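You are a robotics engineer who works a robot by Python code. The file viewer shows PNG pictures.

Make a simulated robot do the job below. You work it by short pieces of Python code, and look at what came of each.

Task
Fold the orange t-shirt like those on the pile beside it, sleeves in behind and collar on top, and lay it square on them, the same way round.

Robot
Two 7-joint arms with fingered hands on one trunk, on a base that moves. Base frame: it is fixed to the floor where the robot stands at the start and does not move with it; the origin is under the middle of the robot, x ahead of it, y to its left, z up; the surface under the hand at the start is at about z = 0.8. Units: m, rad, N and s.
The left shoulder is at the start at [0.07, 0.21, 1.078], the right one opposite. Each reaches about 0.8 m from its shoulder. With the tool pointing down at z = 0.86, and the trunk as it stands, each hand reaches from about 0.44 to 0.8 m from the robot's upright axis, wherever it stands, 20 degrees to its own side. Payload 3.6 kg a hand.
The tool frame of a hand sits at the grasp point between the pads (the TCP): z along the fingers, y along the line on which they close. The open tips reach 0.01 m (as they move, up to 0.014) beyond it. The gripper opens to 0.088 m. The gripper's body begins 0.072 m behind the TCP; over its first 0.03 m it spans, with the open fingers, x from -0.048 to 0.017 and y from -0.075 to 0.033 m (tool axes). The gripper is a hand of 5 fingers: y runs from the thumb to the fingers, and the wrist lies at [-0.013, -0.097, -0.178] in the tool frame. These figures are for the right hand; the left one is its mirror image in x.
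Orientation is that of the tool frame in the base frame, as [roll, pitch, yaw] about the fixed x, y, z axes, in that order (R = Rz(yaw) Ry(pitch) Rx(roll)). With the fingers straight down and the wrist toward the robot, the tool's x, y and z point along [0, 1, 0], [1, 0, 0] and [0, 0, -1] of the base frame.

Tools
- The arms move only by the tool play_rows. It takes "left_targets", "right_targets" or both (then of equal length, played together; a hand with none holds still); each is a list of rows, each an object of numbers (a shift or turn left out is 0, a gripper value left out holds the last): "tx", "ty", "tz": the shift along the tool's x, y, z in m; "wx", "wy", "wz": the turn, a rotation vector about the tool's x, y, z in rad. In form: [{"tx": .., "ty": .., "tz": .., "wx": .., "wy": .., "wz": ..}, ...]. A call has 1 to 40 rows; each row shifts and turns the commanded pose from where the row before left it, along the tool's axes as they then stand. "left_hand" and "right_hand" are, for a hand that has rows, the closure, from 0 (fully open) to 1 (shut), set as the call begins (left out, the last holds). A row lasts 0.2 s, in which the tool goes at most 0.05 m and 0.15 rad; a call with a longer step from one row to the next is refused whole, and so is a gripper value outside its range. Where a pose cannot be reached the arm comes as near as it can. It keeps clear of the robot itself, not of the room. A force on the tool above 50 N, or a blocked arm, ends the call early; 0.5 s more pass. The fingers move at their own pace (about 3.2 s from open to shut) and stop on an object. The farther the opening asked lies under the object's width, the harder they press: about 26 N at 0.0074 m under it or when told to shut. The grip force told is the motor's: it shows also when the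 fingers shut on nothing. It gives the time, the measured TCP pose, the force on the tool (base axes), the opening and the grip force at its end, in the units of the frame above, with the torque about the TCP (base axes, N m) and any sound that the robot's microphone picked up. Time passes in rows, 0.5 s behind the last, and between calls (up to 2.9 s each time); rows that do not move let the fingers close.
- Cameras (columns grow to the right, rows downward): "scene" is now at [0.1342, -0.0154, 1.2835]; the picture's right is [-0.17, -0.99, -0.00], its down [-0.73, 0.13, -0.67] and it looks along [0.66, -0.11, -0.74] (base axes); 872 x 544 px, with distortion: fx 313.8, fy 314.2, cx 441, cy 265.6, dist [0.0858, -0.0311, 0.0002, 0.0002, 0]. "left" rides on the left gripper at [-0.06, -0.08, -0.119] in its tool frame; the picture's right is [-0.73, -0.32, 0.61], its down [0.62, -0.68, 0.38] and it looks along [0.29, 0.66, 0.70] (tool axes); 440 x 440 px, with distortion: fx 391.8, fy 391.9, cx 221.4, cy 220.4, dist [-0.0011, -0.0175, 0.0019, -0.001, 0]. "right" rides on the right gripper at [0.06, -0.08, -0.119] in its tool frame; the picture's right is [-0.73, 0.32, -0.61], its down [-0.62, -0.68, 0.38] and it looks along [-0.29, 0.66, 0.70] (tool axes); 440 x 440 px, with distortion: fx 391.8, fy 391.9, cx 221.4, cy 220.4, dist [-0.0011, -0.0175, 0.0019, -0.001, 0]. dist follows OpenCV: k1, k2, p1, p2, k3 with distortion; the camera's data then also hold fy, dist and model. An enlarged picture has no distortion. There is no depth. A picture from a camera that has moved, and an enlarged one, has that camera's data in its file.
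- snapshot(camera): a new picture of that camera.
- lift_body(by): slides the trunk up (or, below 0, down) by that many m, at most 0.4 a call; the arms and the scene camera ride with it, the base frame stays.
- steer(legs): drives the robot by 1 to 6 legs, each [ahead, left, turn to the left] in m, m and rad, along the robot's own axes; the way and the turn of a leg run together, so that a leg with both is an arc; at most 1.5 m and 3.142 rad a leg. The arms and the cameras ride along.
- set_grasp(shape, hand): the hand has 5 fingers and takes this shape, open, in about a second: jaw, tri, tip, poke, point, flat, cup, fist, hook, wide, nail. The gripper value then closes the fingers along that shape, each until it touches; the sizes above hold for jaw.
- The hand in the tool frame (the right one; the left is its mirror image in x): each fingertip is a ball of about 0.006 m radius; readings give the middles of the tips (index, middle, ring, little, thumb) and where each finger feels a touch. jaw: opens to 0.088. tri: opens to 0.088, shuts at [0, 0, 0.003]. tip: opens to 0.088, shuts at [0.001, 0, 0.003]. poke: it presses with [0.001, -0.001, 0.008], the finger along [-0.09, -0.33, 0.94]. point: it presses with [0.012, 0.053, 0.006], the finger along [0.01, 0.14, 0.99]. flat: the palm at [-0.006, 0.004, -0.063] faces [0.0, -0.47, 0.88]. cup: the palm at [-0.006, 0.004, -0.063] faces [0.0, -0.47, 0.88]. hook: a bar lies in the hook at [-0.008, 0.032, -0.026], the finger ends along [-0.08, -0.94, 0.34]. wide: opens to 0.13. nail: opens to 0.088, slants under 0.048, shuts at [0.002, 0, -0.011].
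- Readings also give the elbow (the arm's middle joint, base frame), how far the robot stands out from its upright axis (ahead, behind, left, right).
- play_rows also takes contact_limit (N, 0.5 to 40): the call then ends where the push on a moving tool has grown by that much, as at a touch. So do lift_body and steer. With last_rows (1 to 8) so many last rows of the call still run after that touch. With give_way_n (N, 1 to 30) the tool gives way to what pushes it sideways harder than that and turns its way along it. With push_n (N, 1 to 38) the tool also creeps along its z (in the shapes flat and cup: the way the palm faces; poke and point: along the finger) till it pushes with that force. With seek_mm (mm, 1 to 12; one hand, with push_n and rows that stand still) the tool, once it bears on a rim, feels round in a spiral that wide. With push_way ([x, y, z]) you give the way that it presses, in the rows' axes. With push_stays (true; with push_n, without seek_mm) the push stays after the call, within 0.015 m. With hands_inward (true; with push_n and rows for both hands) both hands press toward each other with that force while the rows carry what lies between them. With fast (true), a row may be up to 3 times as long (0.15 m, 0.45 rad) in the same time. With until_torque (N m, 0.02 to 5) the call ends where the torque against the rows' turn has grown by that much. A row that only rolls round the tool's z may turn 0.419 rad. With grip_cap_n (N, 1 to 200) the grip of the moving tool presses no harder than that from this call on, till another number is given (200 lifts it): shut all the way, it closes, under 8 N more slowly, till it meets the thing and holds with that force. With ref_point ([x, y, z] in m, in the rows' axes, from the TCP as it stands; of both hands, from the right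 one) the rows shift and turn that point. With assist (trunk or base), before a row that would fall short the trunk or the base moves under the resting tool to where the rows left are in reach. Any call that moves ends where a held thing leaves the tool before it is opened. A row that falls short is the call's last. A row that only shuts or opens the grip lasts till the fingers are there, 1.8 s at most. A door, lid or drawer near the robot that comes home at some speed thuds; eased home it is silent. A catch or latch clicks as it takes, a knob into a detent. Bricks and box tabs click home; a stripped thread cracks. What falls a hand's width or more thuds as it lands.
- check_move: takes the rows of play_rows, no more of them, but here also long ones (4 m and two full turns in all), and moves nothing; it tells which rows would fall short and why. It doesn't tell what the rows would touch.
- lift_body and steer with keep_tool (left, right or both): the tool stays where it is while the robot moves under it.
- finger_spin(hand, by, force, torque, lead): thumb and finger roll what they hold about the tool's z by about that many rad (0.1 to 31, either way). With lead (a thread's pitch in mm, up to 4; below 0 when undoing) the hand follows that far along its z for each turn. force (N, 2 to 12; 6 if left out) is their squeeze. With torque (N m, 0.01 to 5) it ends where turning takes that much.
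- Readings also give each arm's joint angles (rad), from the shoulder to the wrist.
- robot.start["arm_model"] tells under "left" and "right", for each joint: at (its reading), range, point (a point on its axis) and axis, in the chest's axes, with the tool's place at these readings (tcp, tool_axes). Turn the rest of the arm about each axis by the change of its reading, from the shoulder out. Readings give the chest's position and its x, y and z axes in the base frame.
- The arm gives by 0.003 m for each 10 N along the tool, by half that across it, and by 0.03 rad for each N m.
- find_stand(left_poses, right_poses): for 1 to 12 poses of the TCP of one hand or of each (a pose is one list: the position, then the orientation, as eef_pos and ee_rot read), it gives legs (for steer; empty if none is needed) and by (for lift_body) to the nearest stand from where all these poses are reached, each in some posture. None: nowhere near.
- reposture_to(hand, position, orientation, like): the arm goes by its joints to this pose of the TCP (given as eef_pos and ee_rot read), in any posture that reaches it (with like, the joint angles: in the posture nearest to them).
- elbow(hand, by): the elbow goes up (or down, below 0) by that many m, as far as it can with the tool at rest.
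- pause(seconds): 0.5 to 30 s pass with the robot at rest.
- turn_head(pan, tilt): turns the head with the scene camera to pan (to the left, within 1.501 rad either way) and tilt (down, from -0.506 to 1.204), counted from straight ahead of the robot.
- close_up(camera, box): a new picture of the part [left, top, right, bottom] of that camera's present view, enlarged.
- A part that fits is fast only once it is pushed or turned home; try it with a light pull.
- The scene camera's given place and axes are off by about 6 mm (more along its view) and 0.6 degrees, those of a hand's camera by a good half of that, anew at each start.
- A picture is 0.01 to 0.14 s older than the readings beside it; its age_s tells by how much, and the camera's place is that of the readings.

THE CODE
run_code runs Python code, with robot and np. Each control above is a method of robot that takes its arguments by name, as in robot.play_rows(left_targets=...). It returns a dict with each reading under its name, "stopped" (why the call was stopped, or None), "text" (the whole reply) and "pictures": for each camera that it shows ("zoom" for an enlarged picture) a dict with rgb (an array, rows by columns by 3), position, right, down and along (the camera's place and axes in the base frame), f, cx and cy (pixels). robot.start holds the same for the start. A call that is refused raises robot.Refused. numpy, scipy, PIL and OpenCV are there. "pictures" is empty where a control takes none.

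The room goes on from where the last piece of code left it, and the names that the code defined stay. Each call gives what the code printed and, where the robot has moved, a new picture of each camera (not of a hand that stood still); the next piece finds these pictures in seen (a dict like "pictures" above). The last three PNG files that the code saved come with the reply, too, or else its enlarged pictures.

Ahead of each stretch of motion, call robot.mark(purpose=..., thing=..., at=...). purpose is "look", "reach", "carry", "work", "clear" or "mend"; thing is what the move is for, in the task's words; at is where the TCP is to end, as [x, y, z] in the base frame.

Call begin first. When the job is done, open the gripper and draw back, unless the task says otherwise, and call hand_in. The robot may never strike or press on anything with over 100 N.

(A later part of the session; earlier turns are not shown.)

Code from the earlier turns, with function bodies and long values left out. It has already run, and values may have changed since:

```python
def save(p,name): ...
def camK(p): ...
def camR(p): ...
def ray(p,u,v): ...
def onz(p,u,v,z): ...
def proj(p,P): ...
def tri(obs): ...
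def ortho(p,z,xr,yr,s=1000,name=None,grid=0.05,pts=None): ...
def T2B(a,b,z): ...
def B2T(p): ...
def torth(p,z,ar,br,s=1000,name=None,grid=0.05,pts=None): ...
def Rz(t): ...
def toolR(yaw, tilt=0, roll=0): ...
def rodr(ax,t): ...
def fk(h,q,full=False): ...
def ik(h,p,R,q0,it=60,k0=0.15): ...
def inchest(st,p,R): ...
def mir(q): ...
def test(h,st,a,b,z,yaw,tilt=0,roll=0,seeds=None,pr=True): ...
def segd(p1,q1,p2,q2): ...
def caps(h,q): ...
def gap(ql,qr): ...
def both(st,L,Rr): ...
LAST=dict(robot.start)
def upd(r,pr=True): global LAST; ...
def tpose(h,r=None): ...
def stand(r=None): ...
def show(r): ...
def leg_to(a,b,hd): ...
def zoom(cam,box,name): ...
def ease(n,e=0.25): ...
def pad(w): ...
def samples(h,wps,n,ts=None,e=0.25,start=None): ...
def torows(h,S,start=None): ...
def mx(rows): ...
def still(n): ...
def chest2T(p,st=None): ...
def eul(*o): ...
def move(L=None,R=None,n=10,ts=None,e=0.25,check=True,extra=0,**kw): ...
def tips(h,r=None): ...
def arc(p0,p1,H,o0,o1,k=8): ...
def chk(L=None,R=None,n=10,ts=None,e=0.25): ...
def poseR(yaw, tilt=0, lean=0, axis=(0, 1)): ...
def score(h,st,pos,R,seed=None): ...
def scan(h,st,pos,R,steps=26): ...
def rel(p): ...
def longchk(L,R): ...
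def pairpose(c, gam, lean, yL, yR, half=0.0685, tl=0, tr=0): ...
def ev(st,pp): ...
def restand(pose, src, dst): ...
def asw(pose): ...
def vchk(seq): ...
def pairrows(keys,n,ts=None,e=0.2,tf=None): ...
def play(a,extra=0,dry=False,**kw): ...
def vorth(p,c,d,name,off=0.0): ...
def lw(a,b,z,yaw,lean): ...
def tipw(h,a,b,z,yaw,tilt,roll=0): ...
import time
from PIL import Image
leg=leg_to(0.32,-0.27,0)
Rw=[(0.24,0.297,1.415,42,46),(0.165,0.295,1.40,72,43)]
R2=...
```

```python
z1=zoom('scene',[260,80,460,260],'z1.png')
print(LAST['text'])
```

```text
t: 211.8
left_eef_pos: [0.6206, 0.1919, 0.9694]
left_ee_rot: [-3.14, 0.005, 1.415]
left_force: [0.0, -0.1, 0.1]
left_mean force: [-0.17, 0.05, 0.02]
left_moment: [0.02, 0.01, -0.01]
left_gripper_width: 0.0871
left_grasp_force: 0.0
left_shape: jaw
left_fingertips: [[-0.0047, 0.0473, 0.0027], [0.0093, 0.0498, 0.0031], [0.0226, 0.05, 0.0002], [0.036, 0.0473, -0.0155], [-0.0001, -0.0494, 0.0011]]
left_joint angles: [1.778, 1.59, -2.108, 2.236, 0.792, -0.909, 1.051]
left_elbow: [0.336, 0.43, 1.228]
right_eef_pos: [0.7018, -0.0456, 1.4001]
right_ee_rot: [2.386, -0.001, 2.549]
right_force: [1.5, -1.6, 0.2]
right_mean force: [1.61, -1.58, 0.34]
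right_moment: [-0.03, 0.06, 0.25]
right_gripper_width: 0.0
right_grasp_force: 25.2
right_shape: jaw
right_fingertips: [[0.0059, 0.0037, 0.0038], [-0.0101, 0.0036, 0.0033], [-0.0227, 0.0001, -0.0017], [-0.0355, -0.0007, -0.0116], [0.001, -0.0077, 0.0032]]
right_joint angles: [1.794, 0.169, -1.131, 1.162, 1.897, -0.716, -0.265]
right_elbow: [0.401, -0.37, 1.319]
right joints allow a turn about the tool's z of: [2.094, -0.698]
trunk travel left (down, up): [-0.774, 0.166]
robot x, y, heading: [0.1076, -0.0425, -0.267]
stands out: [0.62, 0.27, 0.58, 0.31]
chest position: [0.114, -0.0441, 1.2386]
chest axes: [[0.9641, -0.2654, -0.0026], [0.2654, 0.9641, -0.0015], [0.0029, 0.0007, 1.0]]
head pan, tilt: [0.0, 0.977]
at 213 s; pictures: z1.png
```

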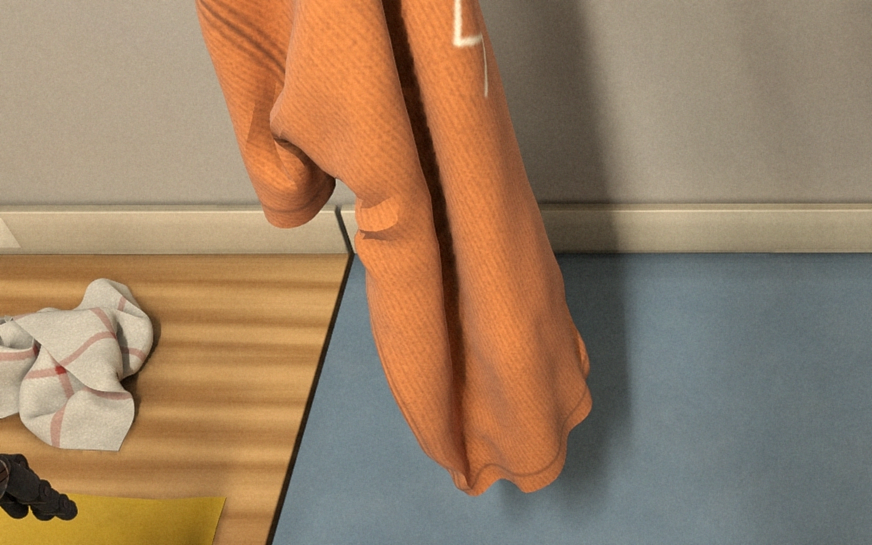

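```python
Rw=[(0.16,0.36,1.385,70,42),(0.175,0.365,1.345,70,39),(0.25,0.30,1.265,72,32),(0.345,0.235,1.165,72,24)]
chk(R=Rw,n=18)
robot.mark(purpose="mend", thing="orange t-shirt", at=[float(x) for x in T2B(0.345,0.235,1.165)])
r=move(R=Rw,n=18)
z1=zoom('scene',[290,100,560,300],'z1.png')
```

```text
[(np.float64(0.03), np.float64(0.035))] ['every row is in reach']
t 217.2 stopped None stand [ 0.32  -0.279  0.302  1.238]
  l [-0.043, 0.152, 0.969, 6.673, -0.091, -0.286] F [-0.6, 0.0, 0.1] w 0.0871 g 0.1 q [1.78, 1.59, -2.11, 2.23, 0.8, -0.91, 1.05]
  r [0.348, 0.236, 1.166, 72.29, 23.926, -0.313] F [0.4, -0.1, 0.1] w 0.0 g 26.3 q [1.5, 0.82, -1.32, 1.86, 1.86, -0.74, -0.32]
at 217 s; pictures: scene, right, z1.png
```

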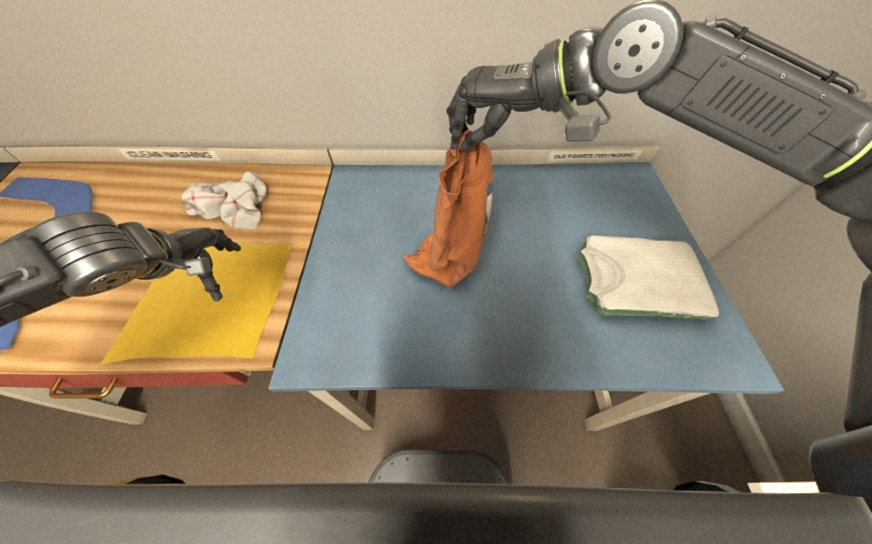

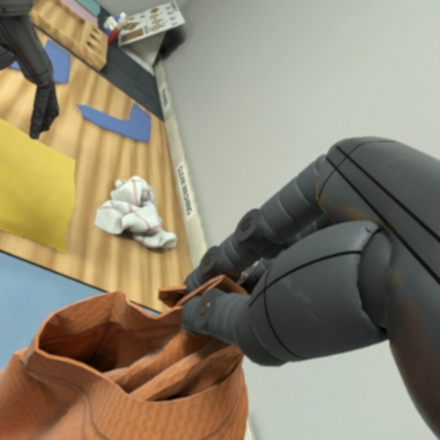

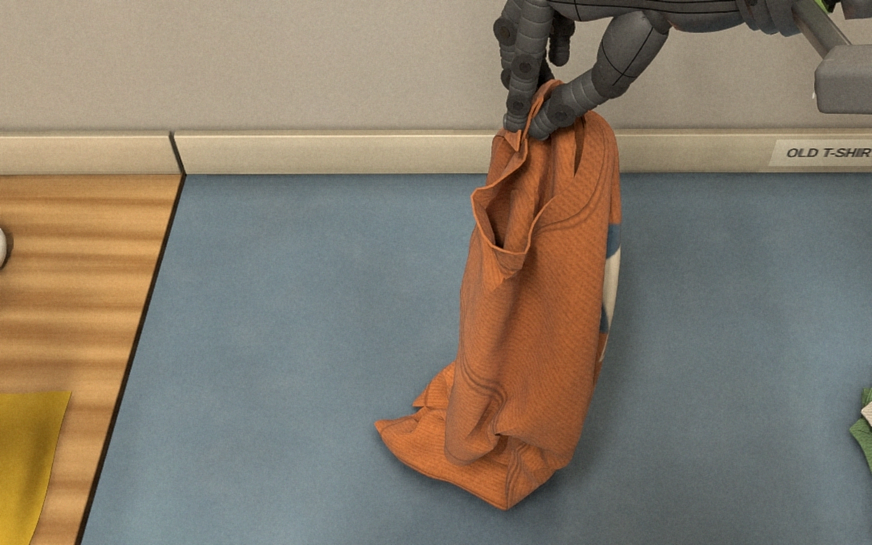

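```python
z1=zoom('scene',[385,205,515,300],'z1.png')
torth(z1,0.805,(0.15,0.45),(0.15,0.45),s=2400,name='o.png',grid=0.02);
```

```text
at 217 s; pictures: z1.png, o.png
```

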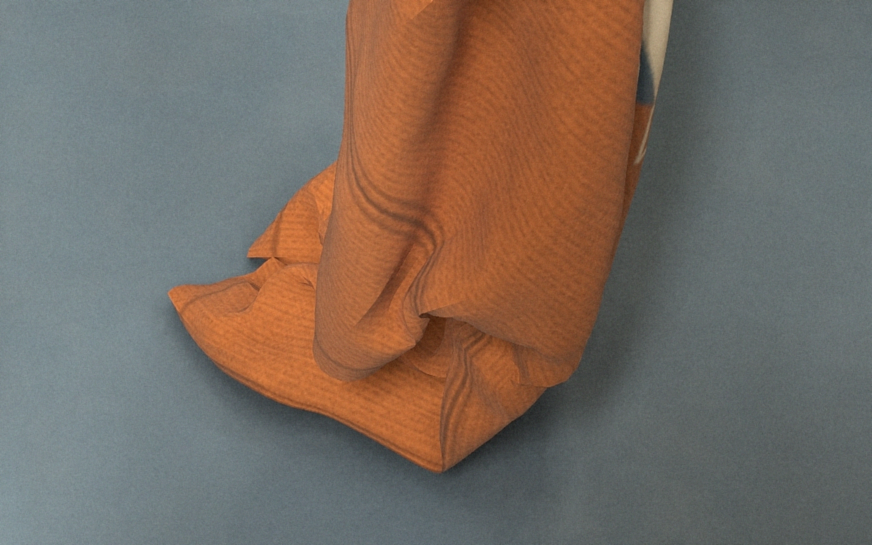

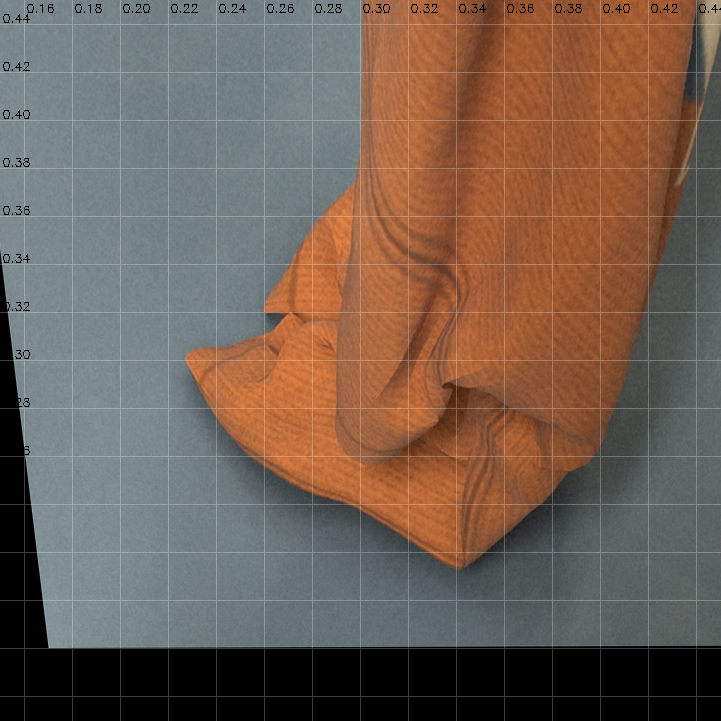

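```python
Lw=[(0.10,0.20,0.945,-15,0),(0.20,0.245,0.90,-34,0),(0.232,0.262,0.865,-40,0)]
chk(L=Lw,n=13)
robot.mark(purpose="reach", thing="hem corner of the orange t-shirt", at=[float(x) for x in T2B(0.245,0.27,0.815)])
r=move(L=Lw,n=13,left_hand=0.42)
z1=zoom('scene',[385,205,515,300],'z1.png')
print([np.round(t,3) for t in tips('left')])
```

```text
[(np.float64(0.032), np.float64(0.089))] ['every row is in reach']
t 221.3 stopped None stand [ 0.32  -0.279  0.302  1.238]
  l [0.232, 0.262, 0.865, -40.08, -0.023, 0.229] F [-0.1, 0.3, 0.5] w 0.0502 g 0.0 q [1.51, 0.6, -2.13, 1.66, 0.86, -0.46, 0.87]
  r [0.348, 0.236, 1.166, 72.29, 23.926, -0.313] F [0.7, -0.5, 0.0] w 0.0 g 26.4 q [1.51, 0.82, -1.32, 1.87, 1.86, -0.74, -0.32]
[array([0.256, 0.283, 0.861]), array([0.245, 0.291, 0.862]), array([0.235, 0.301, 0.864]), array([0.226, 0.31 , 0.875]), array([0.212, 0.237, 0.863])]
at 221 s; pictures: scene, left, z1.png
```

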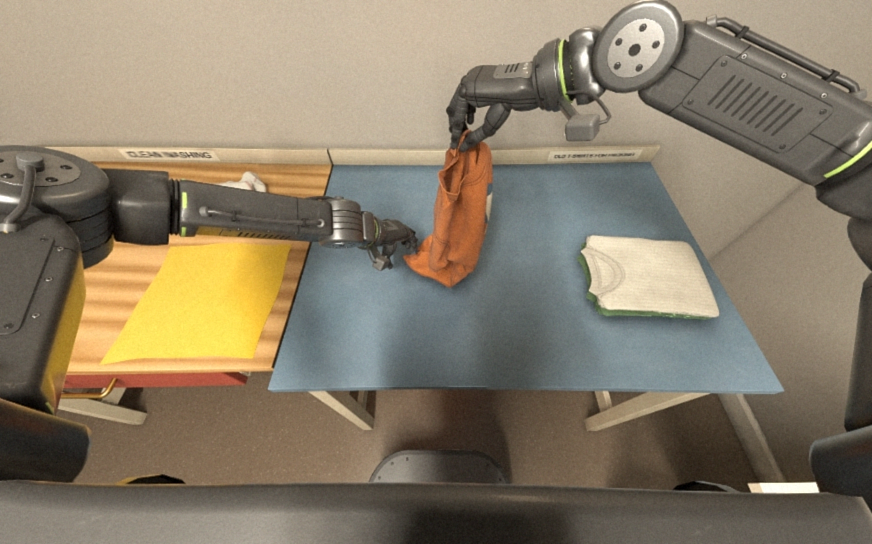

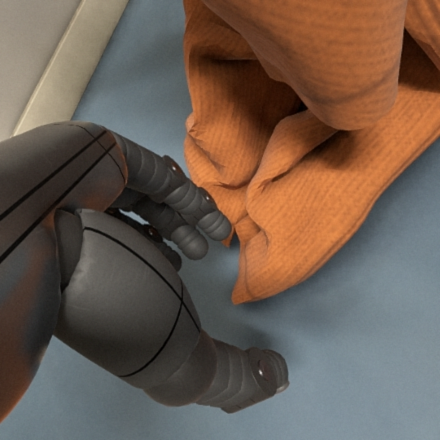

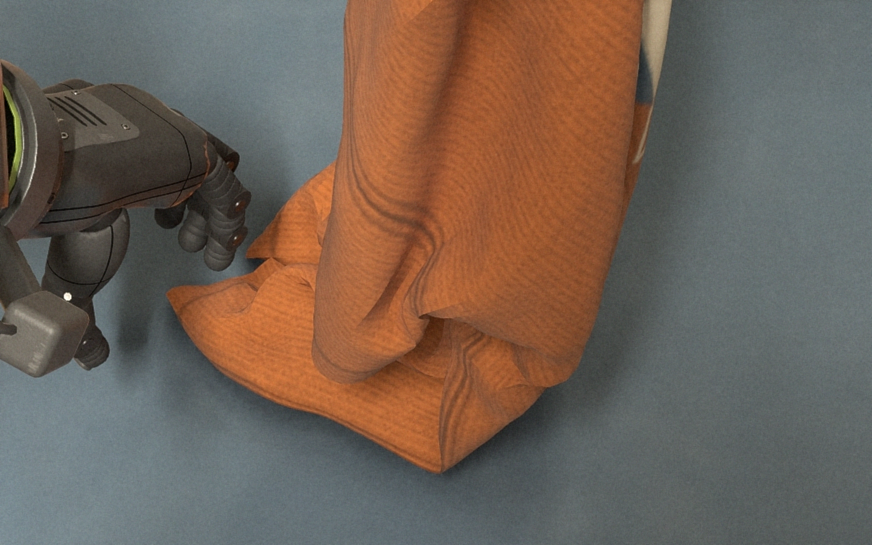

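```python
z2=zoom('left',[170,90,410,330],'z2.png')
pl=seen['left']
for nm,a,b in [('corner',(233,303),(168,294)),('sleeve low',(350,130),(345,382))]:
    X,e=tri([(pl,*a),(z1,*b)]);print(nm,np.round(B2T(X),3),np.round(e,4))
print(np.round(B2T(onz(pl,233,303,0.805)),3))
torth(pl,0.808,(0.18,0.36),(0.2,0.38),s=4000,name='o.png',grid=0.02);
```

```text
corner [0.231 0.283 0.833] [0.0018 0.0018]
sleeve low [0.306 0.229 0.86 ] [0.0065 0.0065]
[0.231 0.307 0.805]
at 221 s; pictures: z2.png, o.png
```

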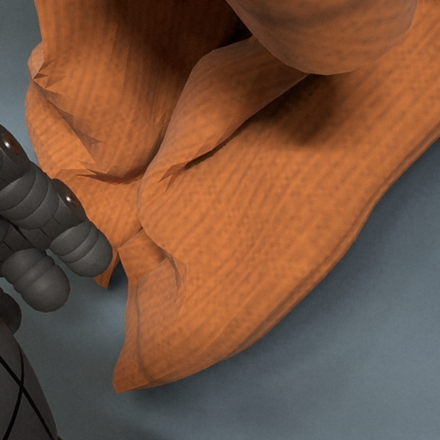

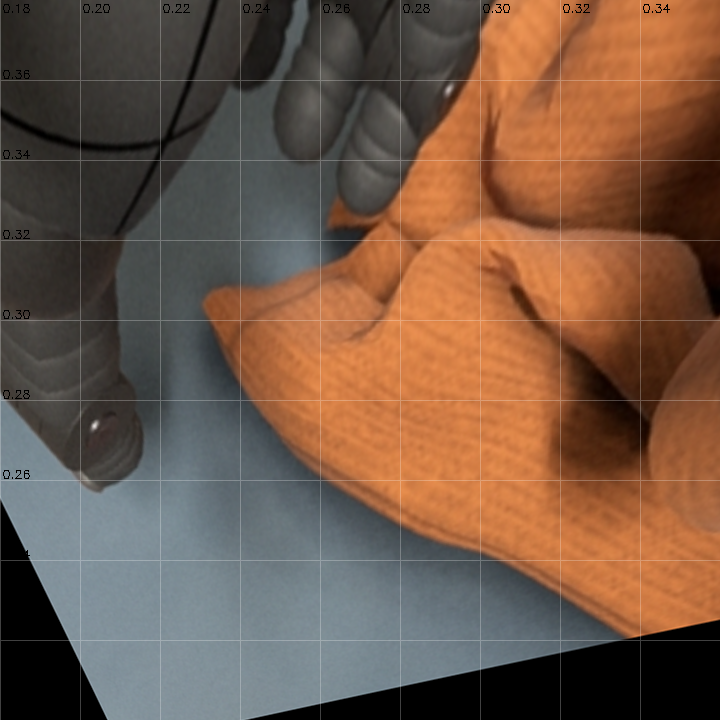

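```python
r=move(L=[(0.248,0.267,0.84,-40,0),(0.252,0.268,0.818,-40,0)],n=6,contact_limit=None) if False else move(L=[(0.248,0.267,0.84,-40,0),(0.252,0.268,0.818,-40,0)],n=6)
r=upd(robot.play_rows(left_targets=still(5),push_n=7))
r=upd(robot.play_rows(left_targets=still(11),push_n=7,left_hand=1.0))
z2=zoom('left',[120,170,340,390],'z2.png')
```

```text
t 222.8 stopped None stand [ 0.32  -0.279  0.302  1.237]
  l [0.252, 0.268, 0.818, -39.793, -0.023, -0.286] F [-0.1, -0.1, 1.0] w 0.0502 g 0.1 q [1.39, 0.5, -2.11, 1.51, 0.79, -0.4, 0.92]
  r [0.348, 0.236, 1.166, 72.29, 23.926, -0.313] F [0.6, -0.4, -0.1] w 0.0 g 26.2 q [1.51, 0.82, -1.32, 1.87, 1.86, -0.74, -0.32]
t 224.2 stopped None stand [ 0.32  -0.279  0.302  1.237]
  l [0.252, 0.268, 0.812, -39.793, 0.091, -0.286] F [0.3, 0.1, 2.3] w 0.0501 g 0.1 q [1.37, 0.5, -2.1, 1.49, 0.78, -0.4, 0.92]
  r [0.348, 0.236, 1.166, 72.29, 23.926, -0.313] F [0.9, -0.2, -0.2] w 0.0 g 25.9 q [1.51, 0.82, -1.32, 1.86, 1.86, -0.74, -0.32]
t 229.1 stopped None stand [ 0.32  -0.279  0.302  1.237]
  l [0.252, 0.268, 0.812, -39.793, 0.091, -0.286] F [-0.4, 1.5, 7.1] w 0.0 g 26.4 q [1.37, 0.49, -2.1, 1.48, 0.78, -0.4, 0.92]
  r [0.348, 0.236, 1.167, 72.29, 23.926, -0.313] F [0.5, -0.4, -0.1] w 0.0 g 26.3 q [1.51, 0.82, -1.32, 1.86, 1.86, -0.74, -0.32]
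at 229 s; pictures: scene, left, z2.png
```

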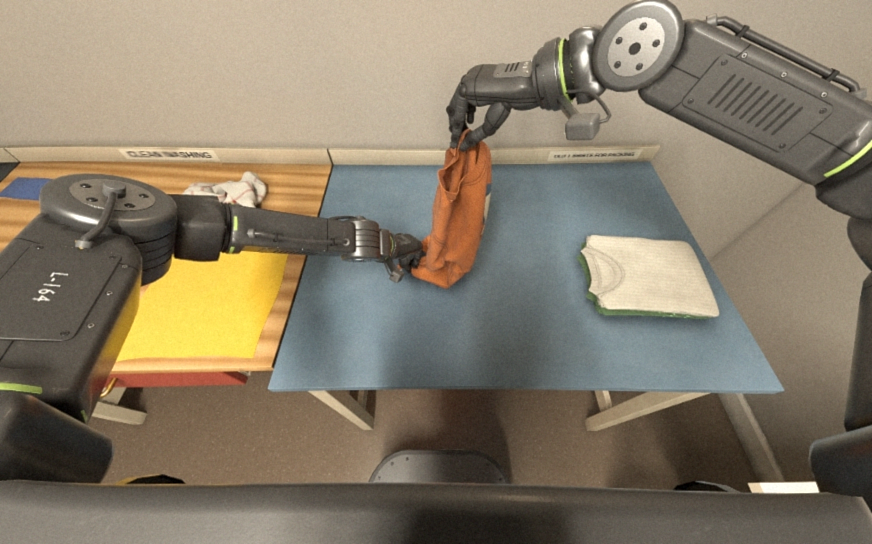

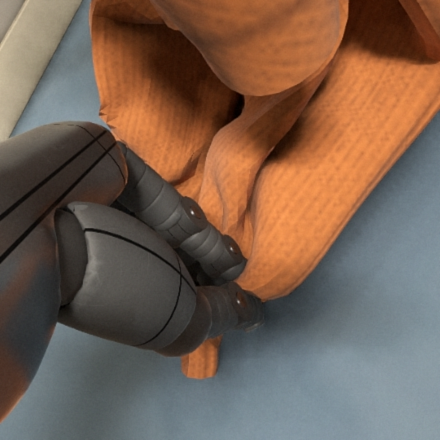

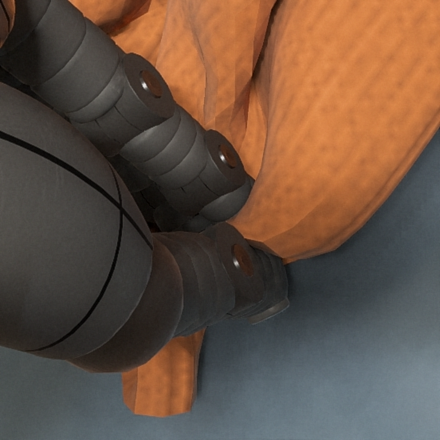

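```python
Lw=[(0.238,0.266,0.875,-36,4),(0.17,0.258,1.03,-22,14),(0.085,0.25,1.14,-10,22)]
Rw=[(0.40,0.24,1.166,62,24),(0.48,0.245,1.16,44,23),(0.56,0.25,1.15,25,22)]
ts=[0,0.2,0.62,1]
chk(L=Lw,R=Rw,n=17,ts=ts)
robot.mark(purpose="mend", thing="orange t-shirt", at=[float(x) for x in T2B(0.085,0.25,1.14)])
r=move(L=Lw,R=Rw,n=17,ts=ts,extra=2)
z1=zoom('scene',[270,110,630,335],'z1.png')
```

```text
[(np.float64(0.032), np.float64(0.057)), (np.float64(0.017), np.float64(0.065))] ['every row is in reach']
t 233.4 stopped None stand [ 0.32  -0.279  0.302  1.237]
  l [0.086, 0.25, 1.138, -10.217, 21.806, 0.123] F [-1.6, -3.4, -0.8] w 0.0 g 25.2 q [1.85, 1.28, -1.77, 2.25, 0.82, -0.92, 1.08]
  r [0.559, 0.25, 1.15, 25.02, 21.806, 0.123] F [0.7, 3.2, 0.4] w 0.0 g 25.7 q [1.54, 1.35, -1.38, 2.15, 1.19, -0.76, 0.54]
at 234 s; pictures: scene, right, left, z1.png
```

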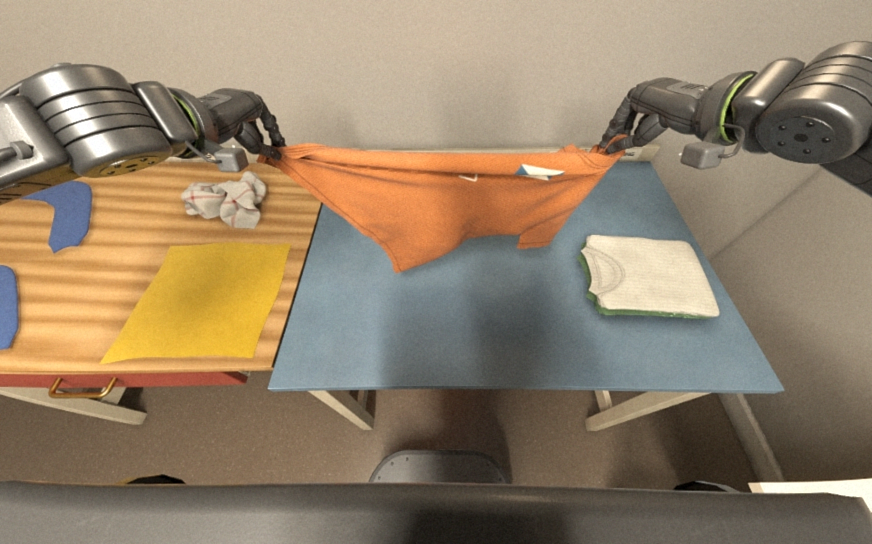

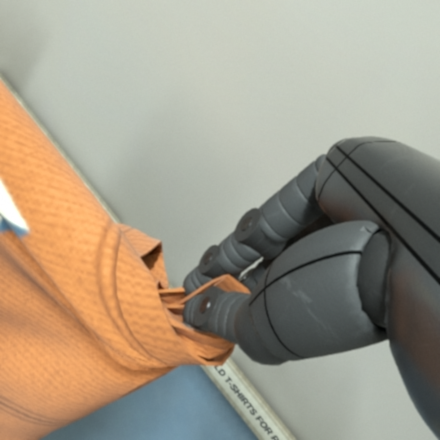

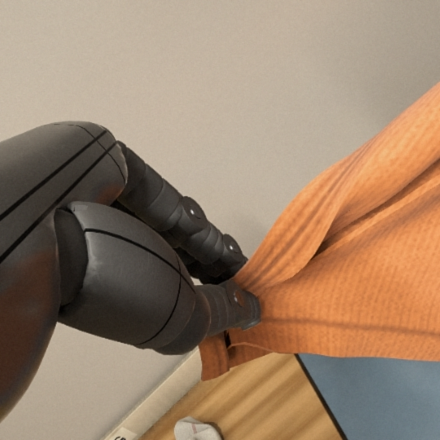

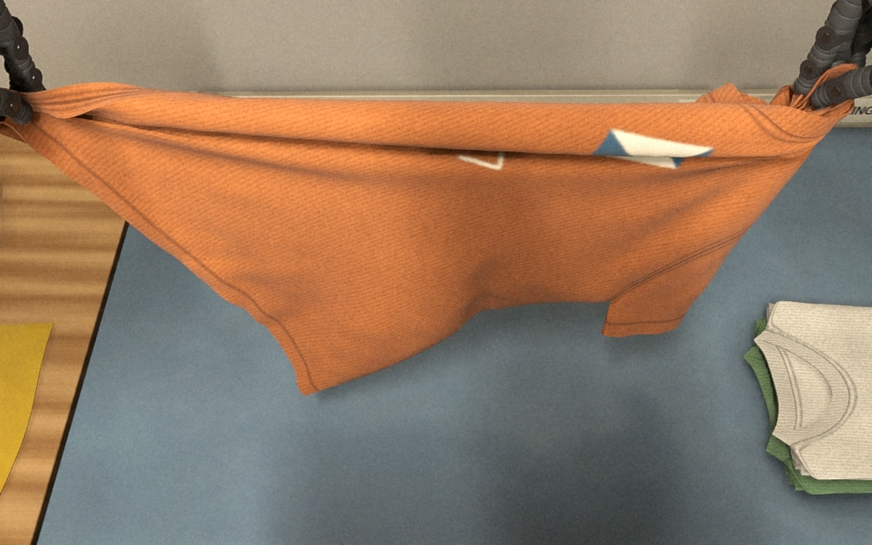

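```python
def onb(p,u,v,b):
    o,r=ray(p,u,v);oo=B2T(o);d=B2T(o+r)-oo;return oo+d*(b-oo[1])/d[1]
for nm,uv in [('hem corner',(303,394)),('sleeve tip low',(604,336)),('sleeve tip top',(676,330)),('armpit',(608,302)),('shoulder',(738,238))]:
    print(nm,np.round(onb(z1,*uv,0.24),3),np.round(B2T(onz(z1,*uv,0.805)),3))
Lw=[(0.08,0.215,1.125,-8,22),(0.075,0.225,1.07,-6,21),(0.07,0.29,0.98,-4,20),(0.068,0.36,0.895,-2,20),(0.068,0.40,0.84,0,20)]
Rw=[(0.545,0.215,1.13,20,22),(0.535,0.225,1.07,15,21),(0.53,0.29,0.98,10,20),(0.528,0.36,0.895,6,20),(0.528,0.40,0.84,4,20)]
chk(L=Lw,R=Rw,n=18)
```

```text
hem corner [0.215 0.24  0.821] [0.213 0.25  0.805]
sleeve tip low [0.478 0.24  0.912] [0.511 0.32  0.805]
sleeve tip top [0.536 0.24  0.921] [0.585 0.328 0.805]
armpit [0.473 0.24  0.957] [0.521 0.365 0.805]
shoulder [0.55  0.24  1.029] [0.677 0.456 0.805]
[(np.float64(0.029), np.float64(0.019)), (np.float64(0.03), np.float64(0.04))] ['every row is in reach']
at 234 s; pictures: scene
```

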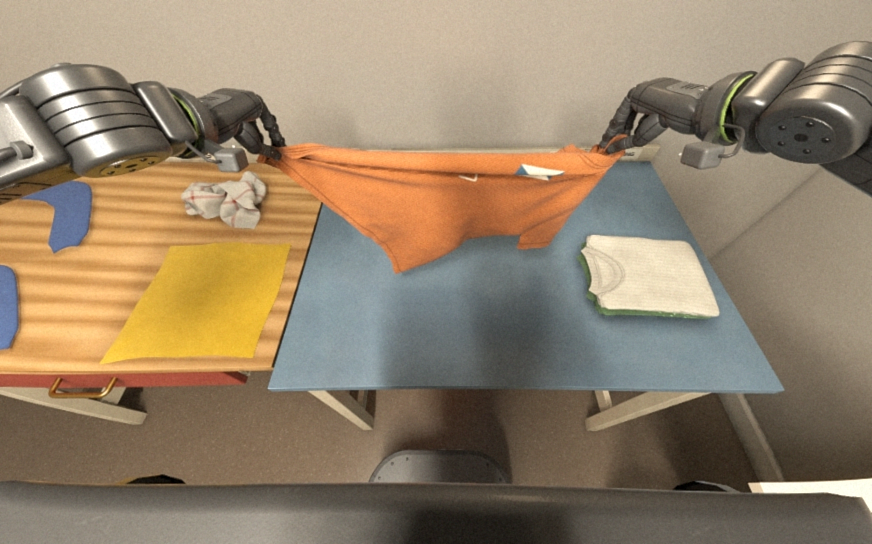

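```python
def tab(st,items):
    print('stand',st)
    for nm,h,pos,o in items:
        m,q=scan(h,st,pos,poseR(*o));print('  %-14s %s %s %s %.2f q4=%.2f'%(nm,h[0],pos,o,m,q[3]))
items=[('pinch','left',(0.09,0.21,0.812),(0,0)),('pinch','right',(0.52,0.21,0.812),(0,0)),
('hang','left',(0.09,0.10,1.19),(0,-20)),('hang','right',(0.52,0.10,1.19),(0,-20)),
('hang','left',(0.09,0.10,1.19),(0,0)),('hang','left',(0.09,0.14,1.19),(0,0)),
('mid','left',(0.09,0.22,1.02),(0,-15)),
('end','left',(0.09,0.41,0.82),(0,-20)),('end','right',(0.52,0.41,0.82),(0,-20)),('end','left',(0.09,0.41,0.82),(0,-5)),('sweep','left',(0.09,0.46,0.82),(0,5)),
('npinch','left',(0.09,0.14,0.812),(0,0)),('npinch','right',(0.46,0.07,0.812),(0,0)),('nend','right',(0.46,0.36,0.83),(0,-20))]
for st in [(0.305,-0.279,0,1.238),(0.305,-0.21,0,1.238),(0.305,-0.21,0,1.12)]: tab(st,items)
print(robot.start['arm_model']['left'])
```

```text
stand (0.305, -0.279, 0, 1.238)
  pinch          l (0.09, 0.21, 0.812) (0, 0) 0.54 q4=1.84
  pinch          r (0.52, 0.21, 0.812) (0, 0) 0.55 q4=1.84
  hang           l (0.09, 0.1, 1.19) (0, -20) 0.14 q4=2.21
  hang           r (0.52, 0.1, 1.19) (0, -20) 0.15 q4=2.21
  hang           l (0.09, 0.1, 1.19) (0, 0) 0.04 q4=2.48
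  hang           l (0.09, 0.14, 1.19) (0, 0) 0.17 q4=2.35
  mid            l (0.09, 0.22, 1.02) (0, -15) 0.34 q4=1.95
  end            l (0.09, 0.41, 0.82) (0, -20) -1.00 q4=0.38
  end            r (0.52, 0.41, 0.82) (0, -20) -1.00 q4=0.38
  end            l (0.09, 0.41, 0.82) (0, -5) 0.31 q4=0.61
  sweep          l (0.09, 0.46, 0.82) (0, 5) -1.00 q4=0.36
  npinch         l (0.09, 0.14, 0.812) (0, 0) 0.42 q4=2.07
  npinch         r (0.46, 0.07, 0.812) (0, 0) 0.20 q4=2.24
  nend           r (0.46, 0.36, 0.83) (0, -20) 0.41 q4=0.71
stand (0.305, -0.21, 0, 1.238)
  pinch          l (0.09, 0.21, 0.812) (0, 0) 0.43 q4=2.07
  pinch          r (0.52, 0.21, 0.812) (0, 0) 0.43 q4=2.06
  hang           l (0.09, 0.1, 1.19) (0, -20) 0.03 q4=2.44
  hang           r (0.52, 0.1, 1.19) (0, -20) 0.02 q4=2.44
  hang           l (0.09, 0.1, 1.19) (0, 0) -0.16 q4=2.68
  hang           l (0.09, 0.14, 1.19) (0, 0) -0.05 q4=2.56
  mid            l (0.09, 0.22, 1.02) (0, -15) 0.28 q4=2.23
  end            l (0.09, 0.41, 0.82) (0, -20) 0.58 q4=0.88
  end            r (0.52, 0.41, 0.82) (0, -20) 0.58 q4=0.88
  end            l (0.09, 0.41, 0.82) (0, -5) 0.71 q4=1.21
  sweep          l (0.09, 0.46, 0.82) (0, 5) 0.72 q4=1.02
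  npinch         l (0.09, 0.14, 0.812) (0, 0) 0.26 q4=2.25
  npinch         r (0.46, 0.07, 0.812) (0, 0) 0.14 q4=2.38
  nend           r (0.46, 0.36, 0.83) (0, -20) 0.53 q4=1.26
stand (0.305, -0.21, 0, 1.12)
  pinch          l (0.09, 0.21, 0.812) (0, 0) 0.17 q4=2.34
  pinch          r (0.52, 0.21, 0.812) (0, 0) 0.17 q4=2.34
  hang           l (0.09, 0.1, 1.19) (0, -20) -0.16 q4=2.12
  hang           r (0.52, 0.1, 1.19) (0, -20) -0.17 q4=2.12
  hang           l (0.09, 0.1, 1.19) (0, 0) -0.12 q4=2.34
  hang           l (0.09, 0.14, 1.19) (0, 0) -0.06 q4=2.25
  mid            l (0.09, 0.22, 1.02) (0, -15) 0.23 q4=2.18
  end            l (0.09, 0.41, 0.82) (0, -20) 0.47 q4=1.16
  end            r (0.52, 0.41, 0.82) (0, -20) 0.47 q4=1.16
  end            l (0.09, 0.41, 0.82) (0, -5) 0.57 q4=1.46
  sweep          l (0.09, 0.46, 0.82) (0, 5) 0.67 q4=1.32
  npinch         l (0.09, 0.14, 0.812) (0, 0) -0.05 q4=2.56
  npinch         r (0.46, 0.07, 0.812) (0, 0) -0.22 q4=2.73
  nend           r (0.46, 0.36, 0.83) (0, -20) 0.42 q4=1.47
{'at': [2.58605, 0.48189, -2.0464, 1.90939, 1.79717, -1.19398, 1.30655], 'range': [[-1.15192, 2.96706], [-0.40143, 2.56563], [-2.56563, 2.56563], [0.03491, 2.51327], [-2.86234, 2.86234], [-1.41372, 1.41372], [-3.00197, 3.00197]], 'point': [[0.0679, 0.1435, 0.0001], [0.0679, 0.2114, 0.0001], [0.1108, 0.2541, 0.0694], [0.2285, 0.3309, 0.2343], [0.286, 0.2524, 0.2425], [0.3686, 0.0747, 0.2136], [0.4018, 0.0748, 0.1697]], 'axis': [[0.0, -1.0, 0.001], [-0.8506, 0.0006, 0.5258], [-0.4659, -0.4642, -0.7533], [0.6446, 0.405, -0.6484], [-0.4169, 0.8972, 0.146], [-0.7692, -0.2626, -0.5826], [-0.6037, -0.0001, 0.7972]], 'slides': [False, False, False, False, False, False, False], 'tcp': [0.4659, 0.0621, 0.036], 'tool_axes': [[-0.0012, 1.0, -0.0008], [1.0, 0.0012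, 0.0024], [0.0024, -0.0008, -1.0]]}
at 234 s; pictures: none, as the robot has not moved
```

```python
Lw=[(0.078,0.19,1.14,-6,6),(0.072,0.235,1.05,-5,3),(0.067,0.335,0.94,-5,8),(0.066,0.425,0.85,-5,14)]
Rw=[(0.54,0.195,1.135,16,6),(0.53,0.165,1.04,10,0),(0.524,0.265,0.93,4,2),(0.522,0.365,0.835,0,6)]
ts=[0,0.17,0.4,0.71,1]
chk(L=Lw,R=Rw,n=20,ts=ts)
for a,b in zip(Lw,Rw): print(np.linalg.norm(np.array(a[:3])-b[:3]))
```

```text
[(np.float64(0.036), np.float64(0.083)), (np.float64(0.035), np.float64(0.092))] ['every row is in reach']
0.46205410938547015
0.4634263695561572
0.4624381039663578
0.46017496672461444
at 234 s; pictures: scene
```

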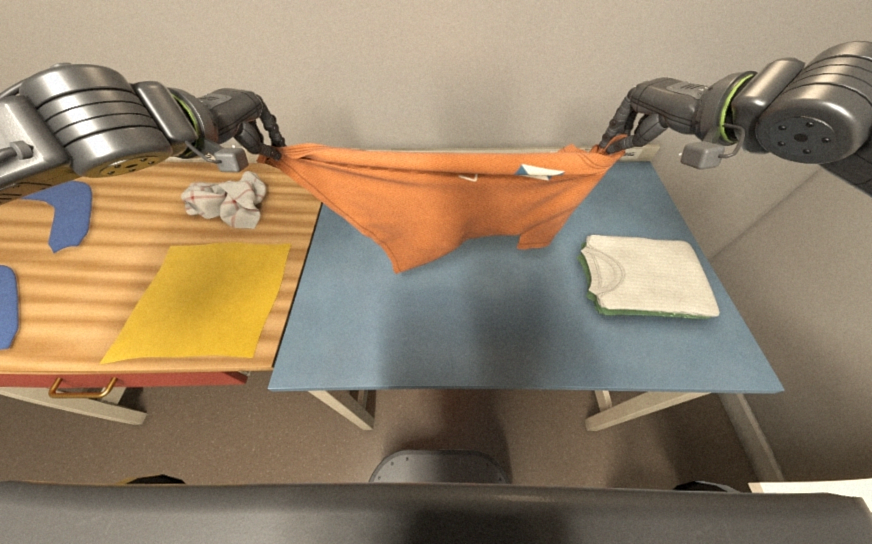

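```python
Lw[0]=(0.078,0.19,1.15,-6,6)
robot.mark(purpose="mend", thing="orange t-shirt", at=[float(x) for x in T2B(0.522,0.365,0.835)])
r=move(L=Lw,R=Rw,n=23,ts=ts)
z1=zoom('scene',[280,170,600,370],'z1.png')
torth(z1,0.805,(0.0,0.65),(0.02,0.5),s=1500,name='o.png',grid=0.05);
```

```text
t 240.0 stopped None stand [ 0.32  -0.279  0.302  1.237]
  l [0.065, 0.426, 0.85, -5.215, 14.014, -0.118] F [-1.1, -1.1, -0.1] w 0.0 g 25.6 q [1.26, 0.6, -1.87, 1.01, 0.6, -0.32, 1.2]
  r [0.522, 0.366, 0.835, 0.325, 5.821, -0.115] F [0.0, 0.9, 1.0] w 0.0 g 26.4 q [1.12, 0.65, -1.62, 1.31, 0.53, -0.72, 1.2]
at 240 s; pictures: scene, right, left, z1.png, o.png
```

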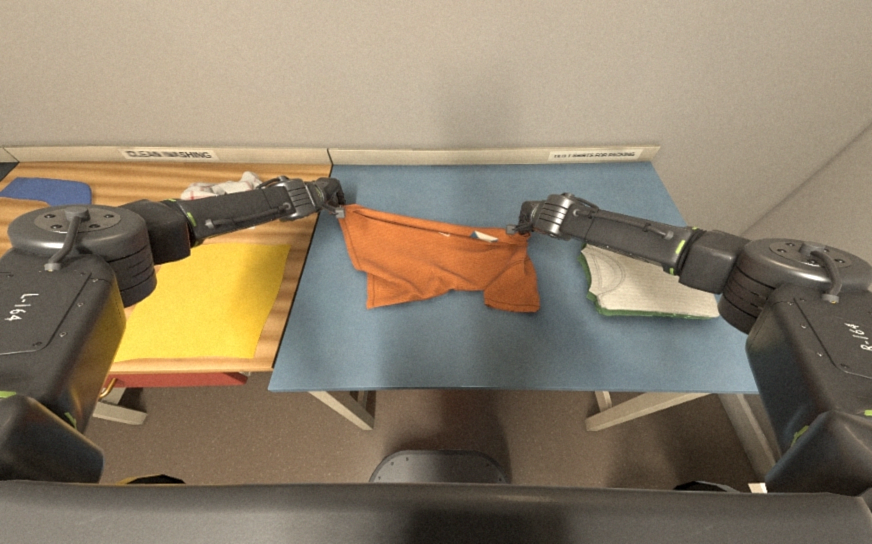

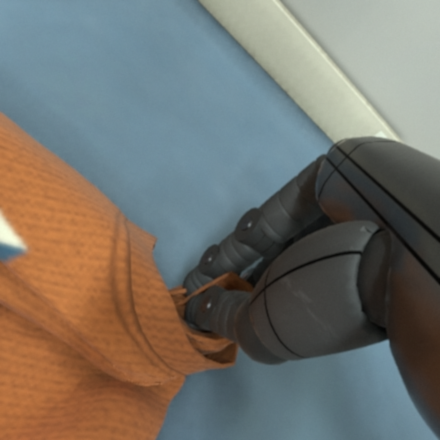

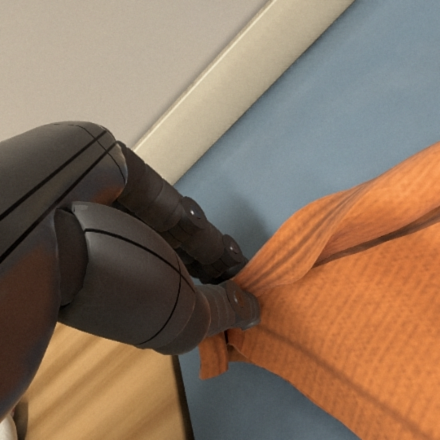

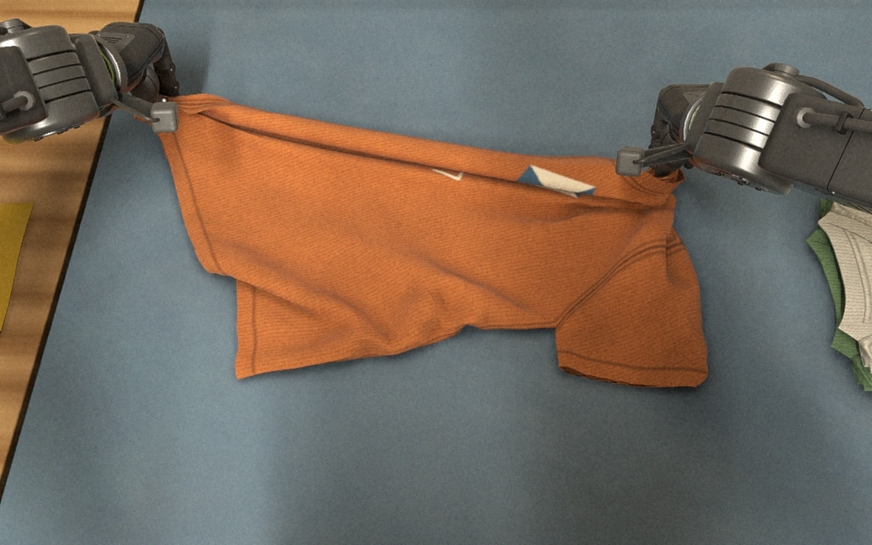

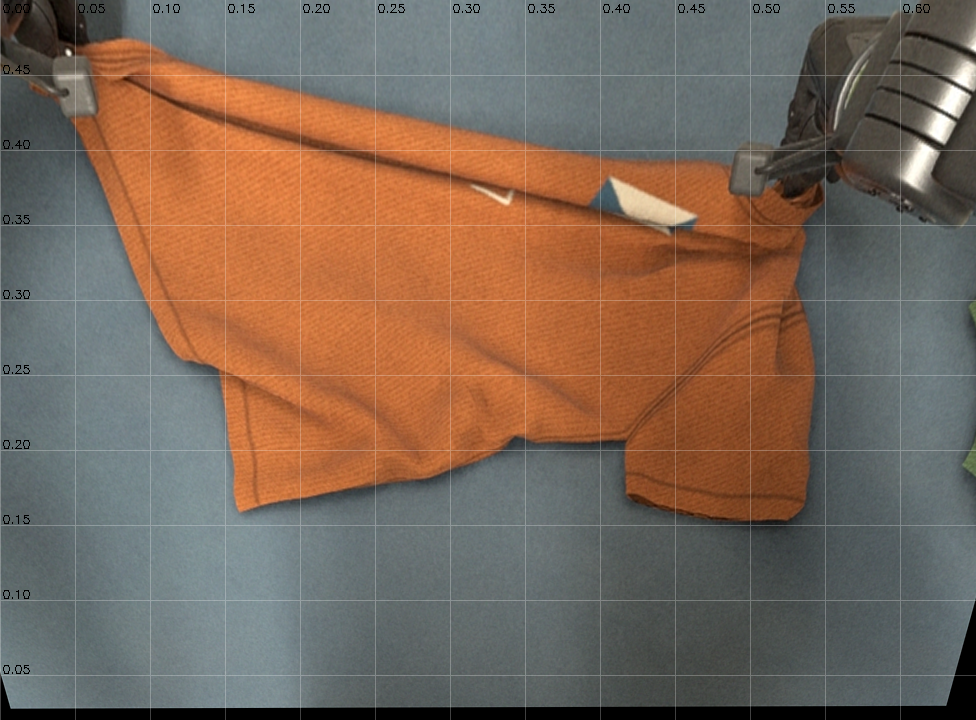

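```python
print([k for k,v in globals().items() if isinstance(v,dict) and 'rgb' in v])
p0=robot.start['pictures']['scene']
torth(p0,0.803,(0.0,0.95),(0.0,0.63),s=1000,name='o0.png',grid=0.05);
import glob,os
print(sorted([(round(os.path.getmtime(f)-time.time()),f) for f in glob.glob('*.png')]))
```

```text
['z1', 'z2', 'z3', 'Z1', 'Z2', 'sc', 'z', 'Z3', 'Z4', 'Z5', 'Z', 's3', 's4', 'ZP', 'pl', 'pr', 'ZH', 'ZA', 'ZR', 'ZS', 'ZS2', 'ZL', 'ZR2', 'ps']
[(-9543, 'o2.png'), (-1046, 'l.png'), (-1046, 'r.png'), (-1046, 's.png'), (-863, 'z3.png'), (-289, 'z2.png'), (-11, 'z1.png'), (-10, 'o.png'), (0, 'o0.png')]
at 240 s; pictures: o0.png
```

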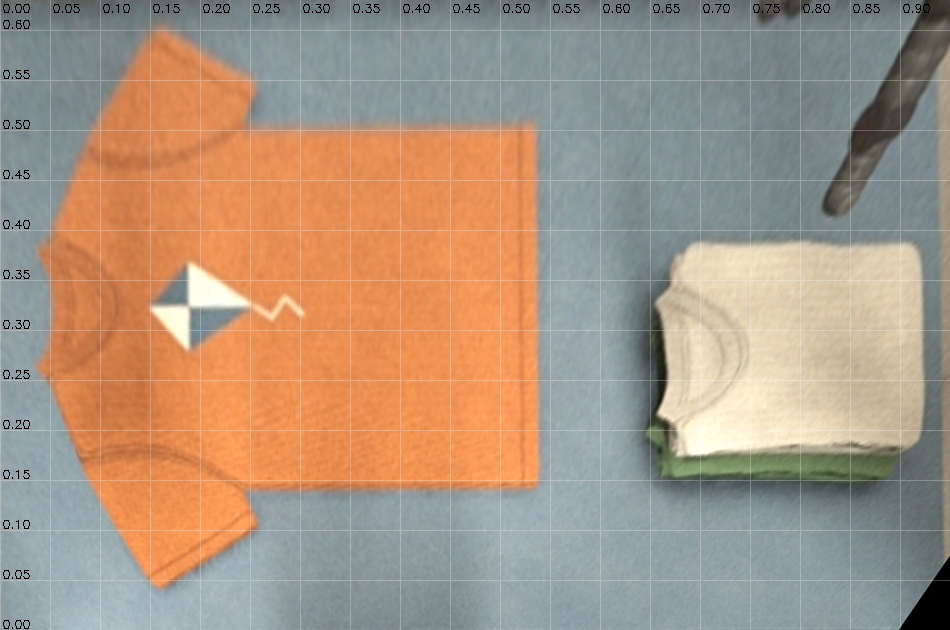

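```python
robot.mark(purpose="clear", thing="orange t-shirt", at=[float(x) for x in T2B(0.522,0.37,0.885)])
r=move(L=[(0.068,0.43,0.832,-5,14)],R=[(0.522,0.372,0.826,0,6)],n=6,left_hand=0.42,right_hand=0.42)
robot.mark(purpose="reach", thing="hem corner and shoulder of the orange t-shirt", at=[float(x) for x in T2B(0.512,0.26,0.815)])
Lw=[(0.07,0.425,0.875,-4,13),(0.115,0.33,0.905,2,8),(0.175,0.205,0.885,8,2),(0.19,0.18,0.86,10,0)]
Rw=[(0.524,0.372,0.87,1,6),(0.52,0.335,0.90,6,4),(0.514,0.28,0.885,11,1),(0.512,0.262,0.86,12,0)]
ts=[0,0.22,0.52,0.85,1]
chk(L=Lw,R=Rw,n=14,ts=ts)
r=move(L=Lw,R=Rw,n=14,ts=ts)
z1=zoom('scene',[280,170,600,370],'z1.png')
torth(z1,0.805,(0.0,0.65),(0.02,0.5),s=1500,name='o.png',grid=0.05);
```

```text
t 242.2 stopped None stand [ 0.32  -0.279  0.302  1.237]
  l [0.068, 0.43, 0.832, -4.585, 13.9, -0.118] F [-0.4, 0.1, -0.2] w 0.0529 g 0.1 q [1.22, 0.55, -1.85, 0.91, 0.59, -0.29, 1.2]
  r [0.522, 0.372, 0.826, -0.19, 6.107, -0.115] F [0.1, -0.1, 0.3] w 0.0546 g 0.0 q [1.11, 0.62, -1.62, 1.25, 0.52, -0.7, 1.2]
[(np.float64(0.043), np.float64(0.049)), (np.float64(0.017), np.float64(0.033))] ['every row is in reach']
t 245.8 stopped None stand [ 0.32  -0.279  0.302  1.237]
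  l [0.19, 0.178, 0.859, 9.881, 0.32, 0.229] F [-0.1, -0.1, 0.3] w 0.0529 g 0.2 q [1.21, 0.73, -1.87, 2.07, 0.39, -1.36, 1.81]
  r [0.512, 0.262, 0.86, 12.117, 0.091, -0.0] F [-0.2, 0.4, -0.4] w 0.0506 g 0.0 q [1.16, 0.89, -1.68, 1.78, 0.6, -0.82, 1.1]
at 246 s; pictures: scene, right, left, z1.png, o.png
```

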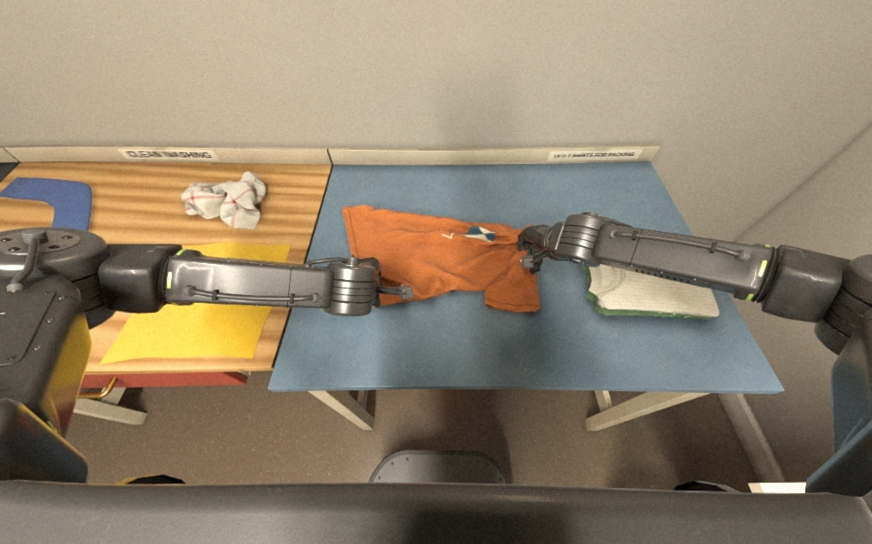

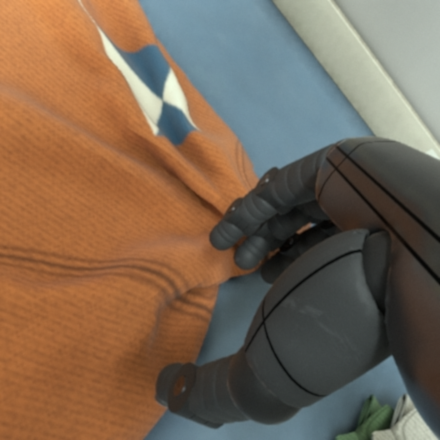

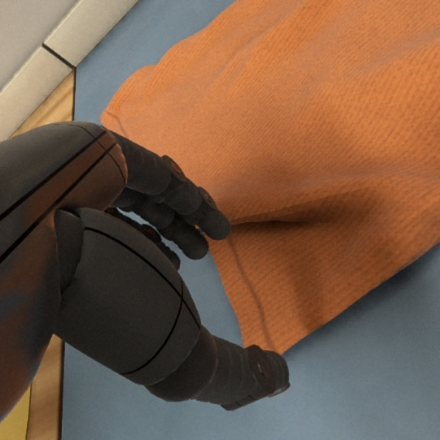

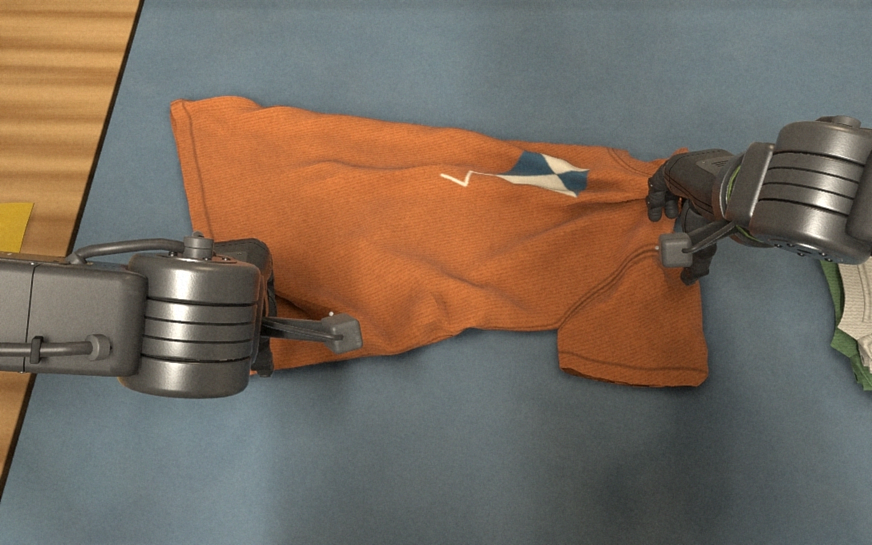

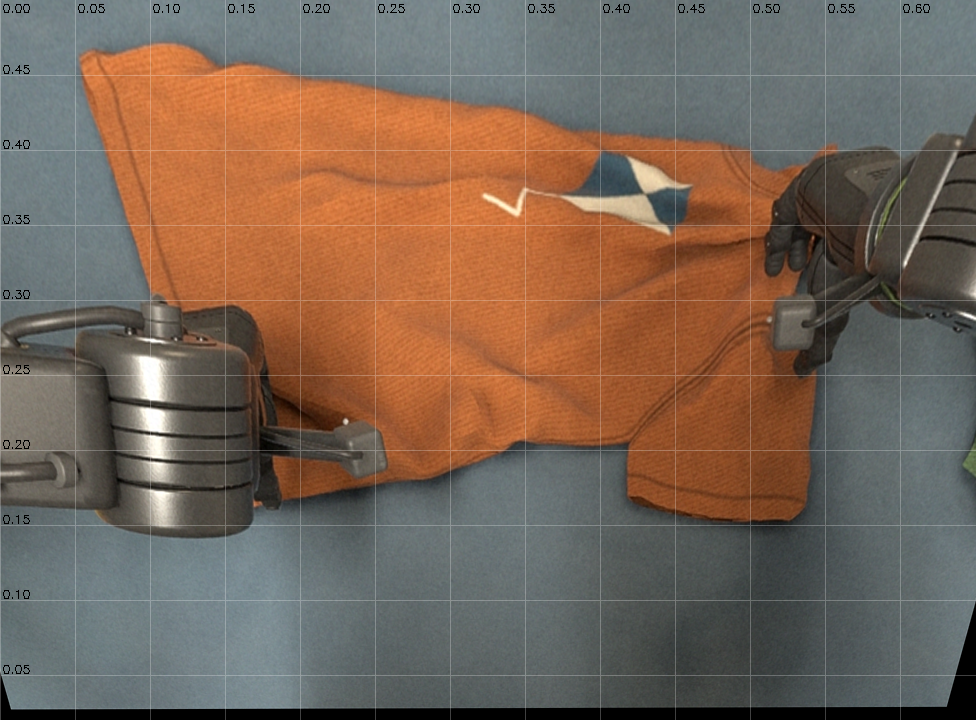

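```python
zr=zoom('right',[90,100,350,360],'z2.png')
zl=zoom('left',[130,130,390,390],'z3.png')
a=torth(seen['right'],0.81,(0.42,0.60),(0.2,0.42),s=3000,grid=0.02)
b=torth(seen['left'],0.807,(0.10,0.28),(0.12,0.34),s=3000,grid=0.02)
Image.fromarray(np.hstack([b,a])).save('o.png')
```

```text
Traceback (most recent call last):
  File "code109", line 5, in <module>
    Image.fromarray(np.hstack([b,a])).save('o.png')
                    ~~~~~~~~~^^^^^^^
ValueError: all the input array dimensions except for the concatenation axis must match exactly, but along dimension 0, the array at index 0 has size 661 and the array at index 1 has size 660
at 246 s; pictures: z2.png, z3.png
```

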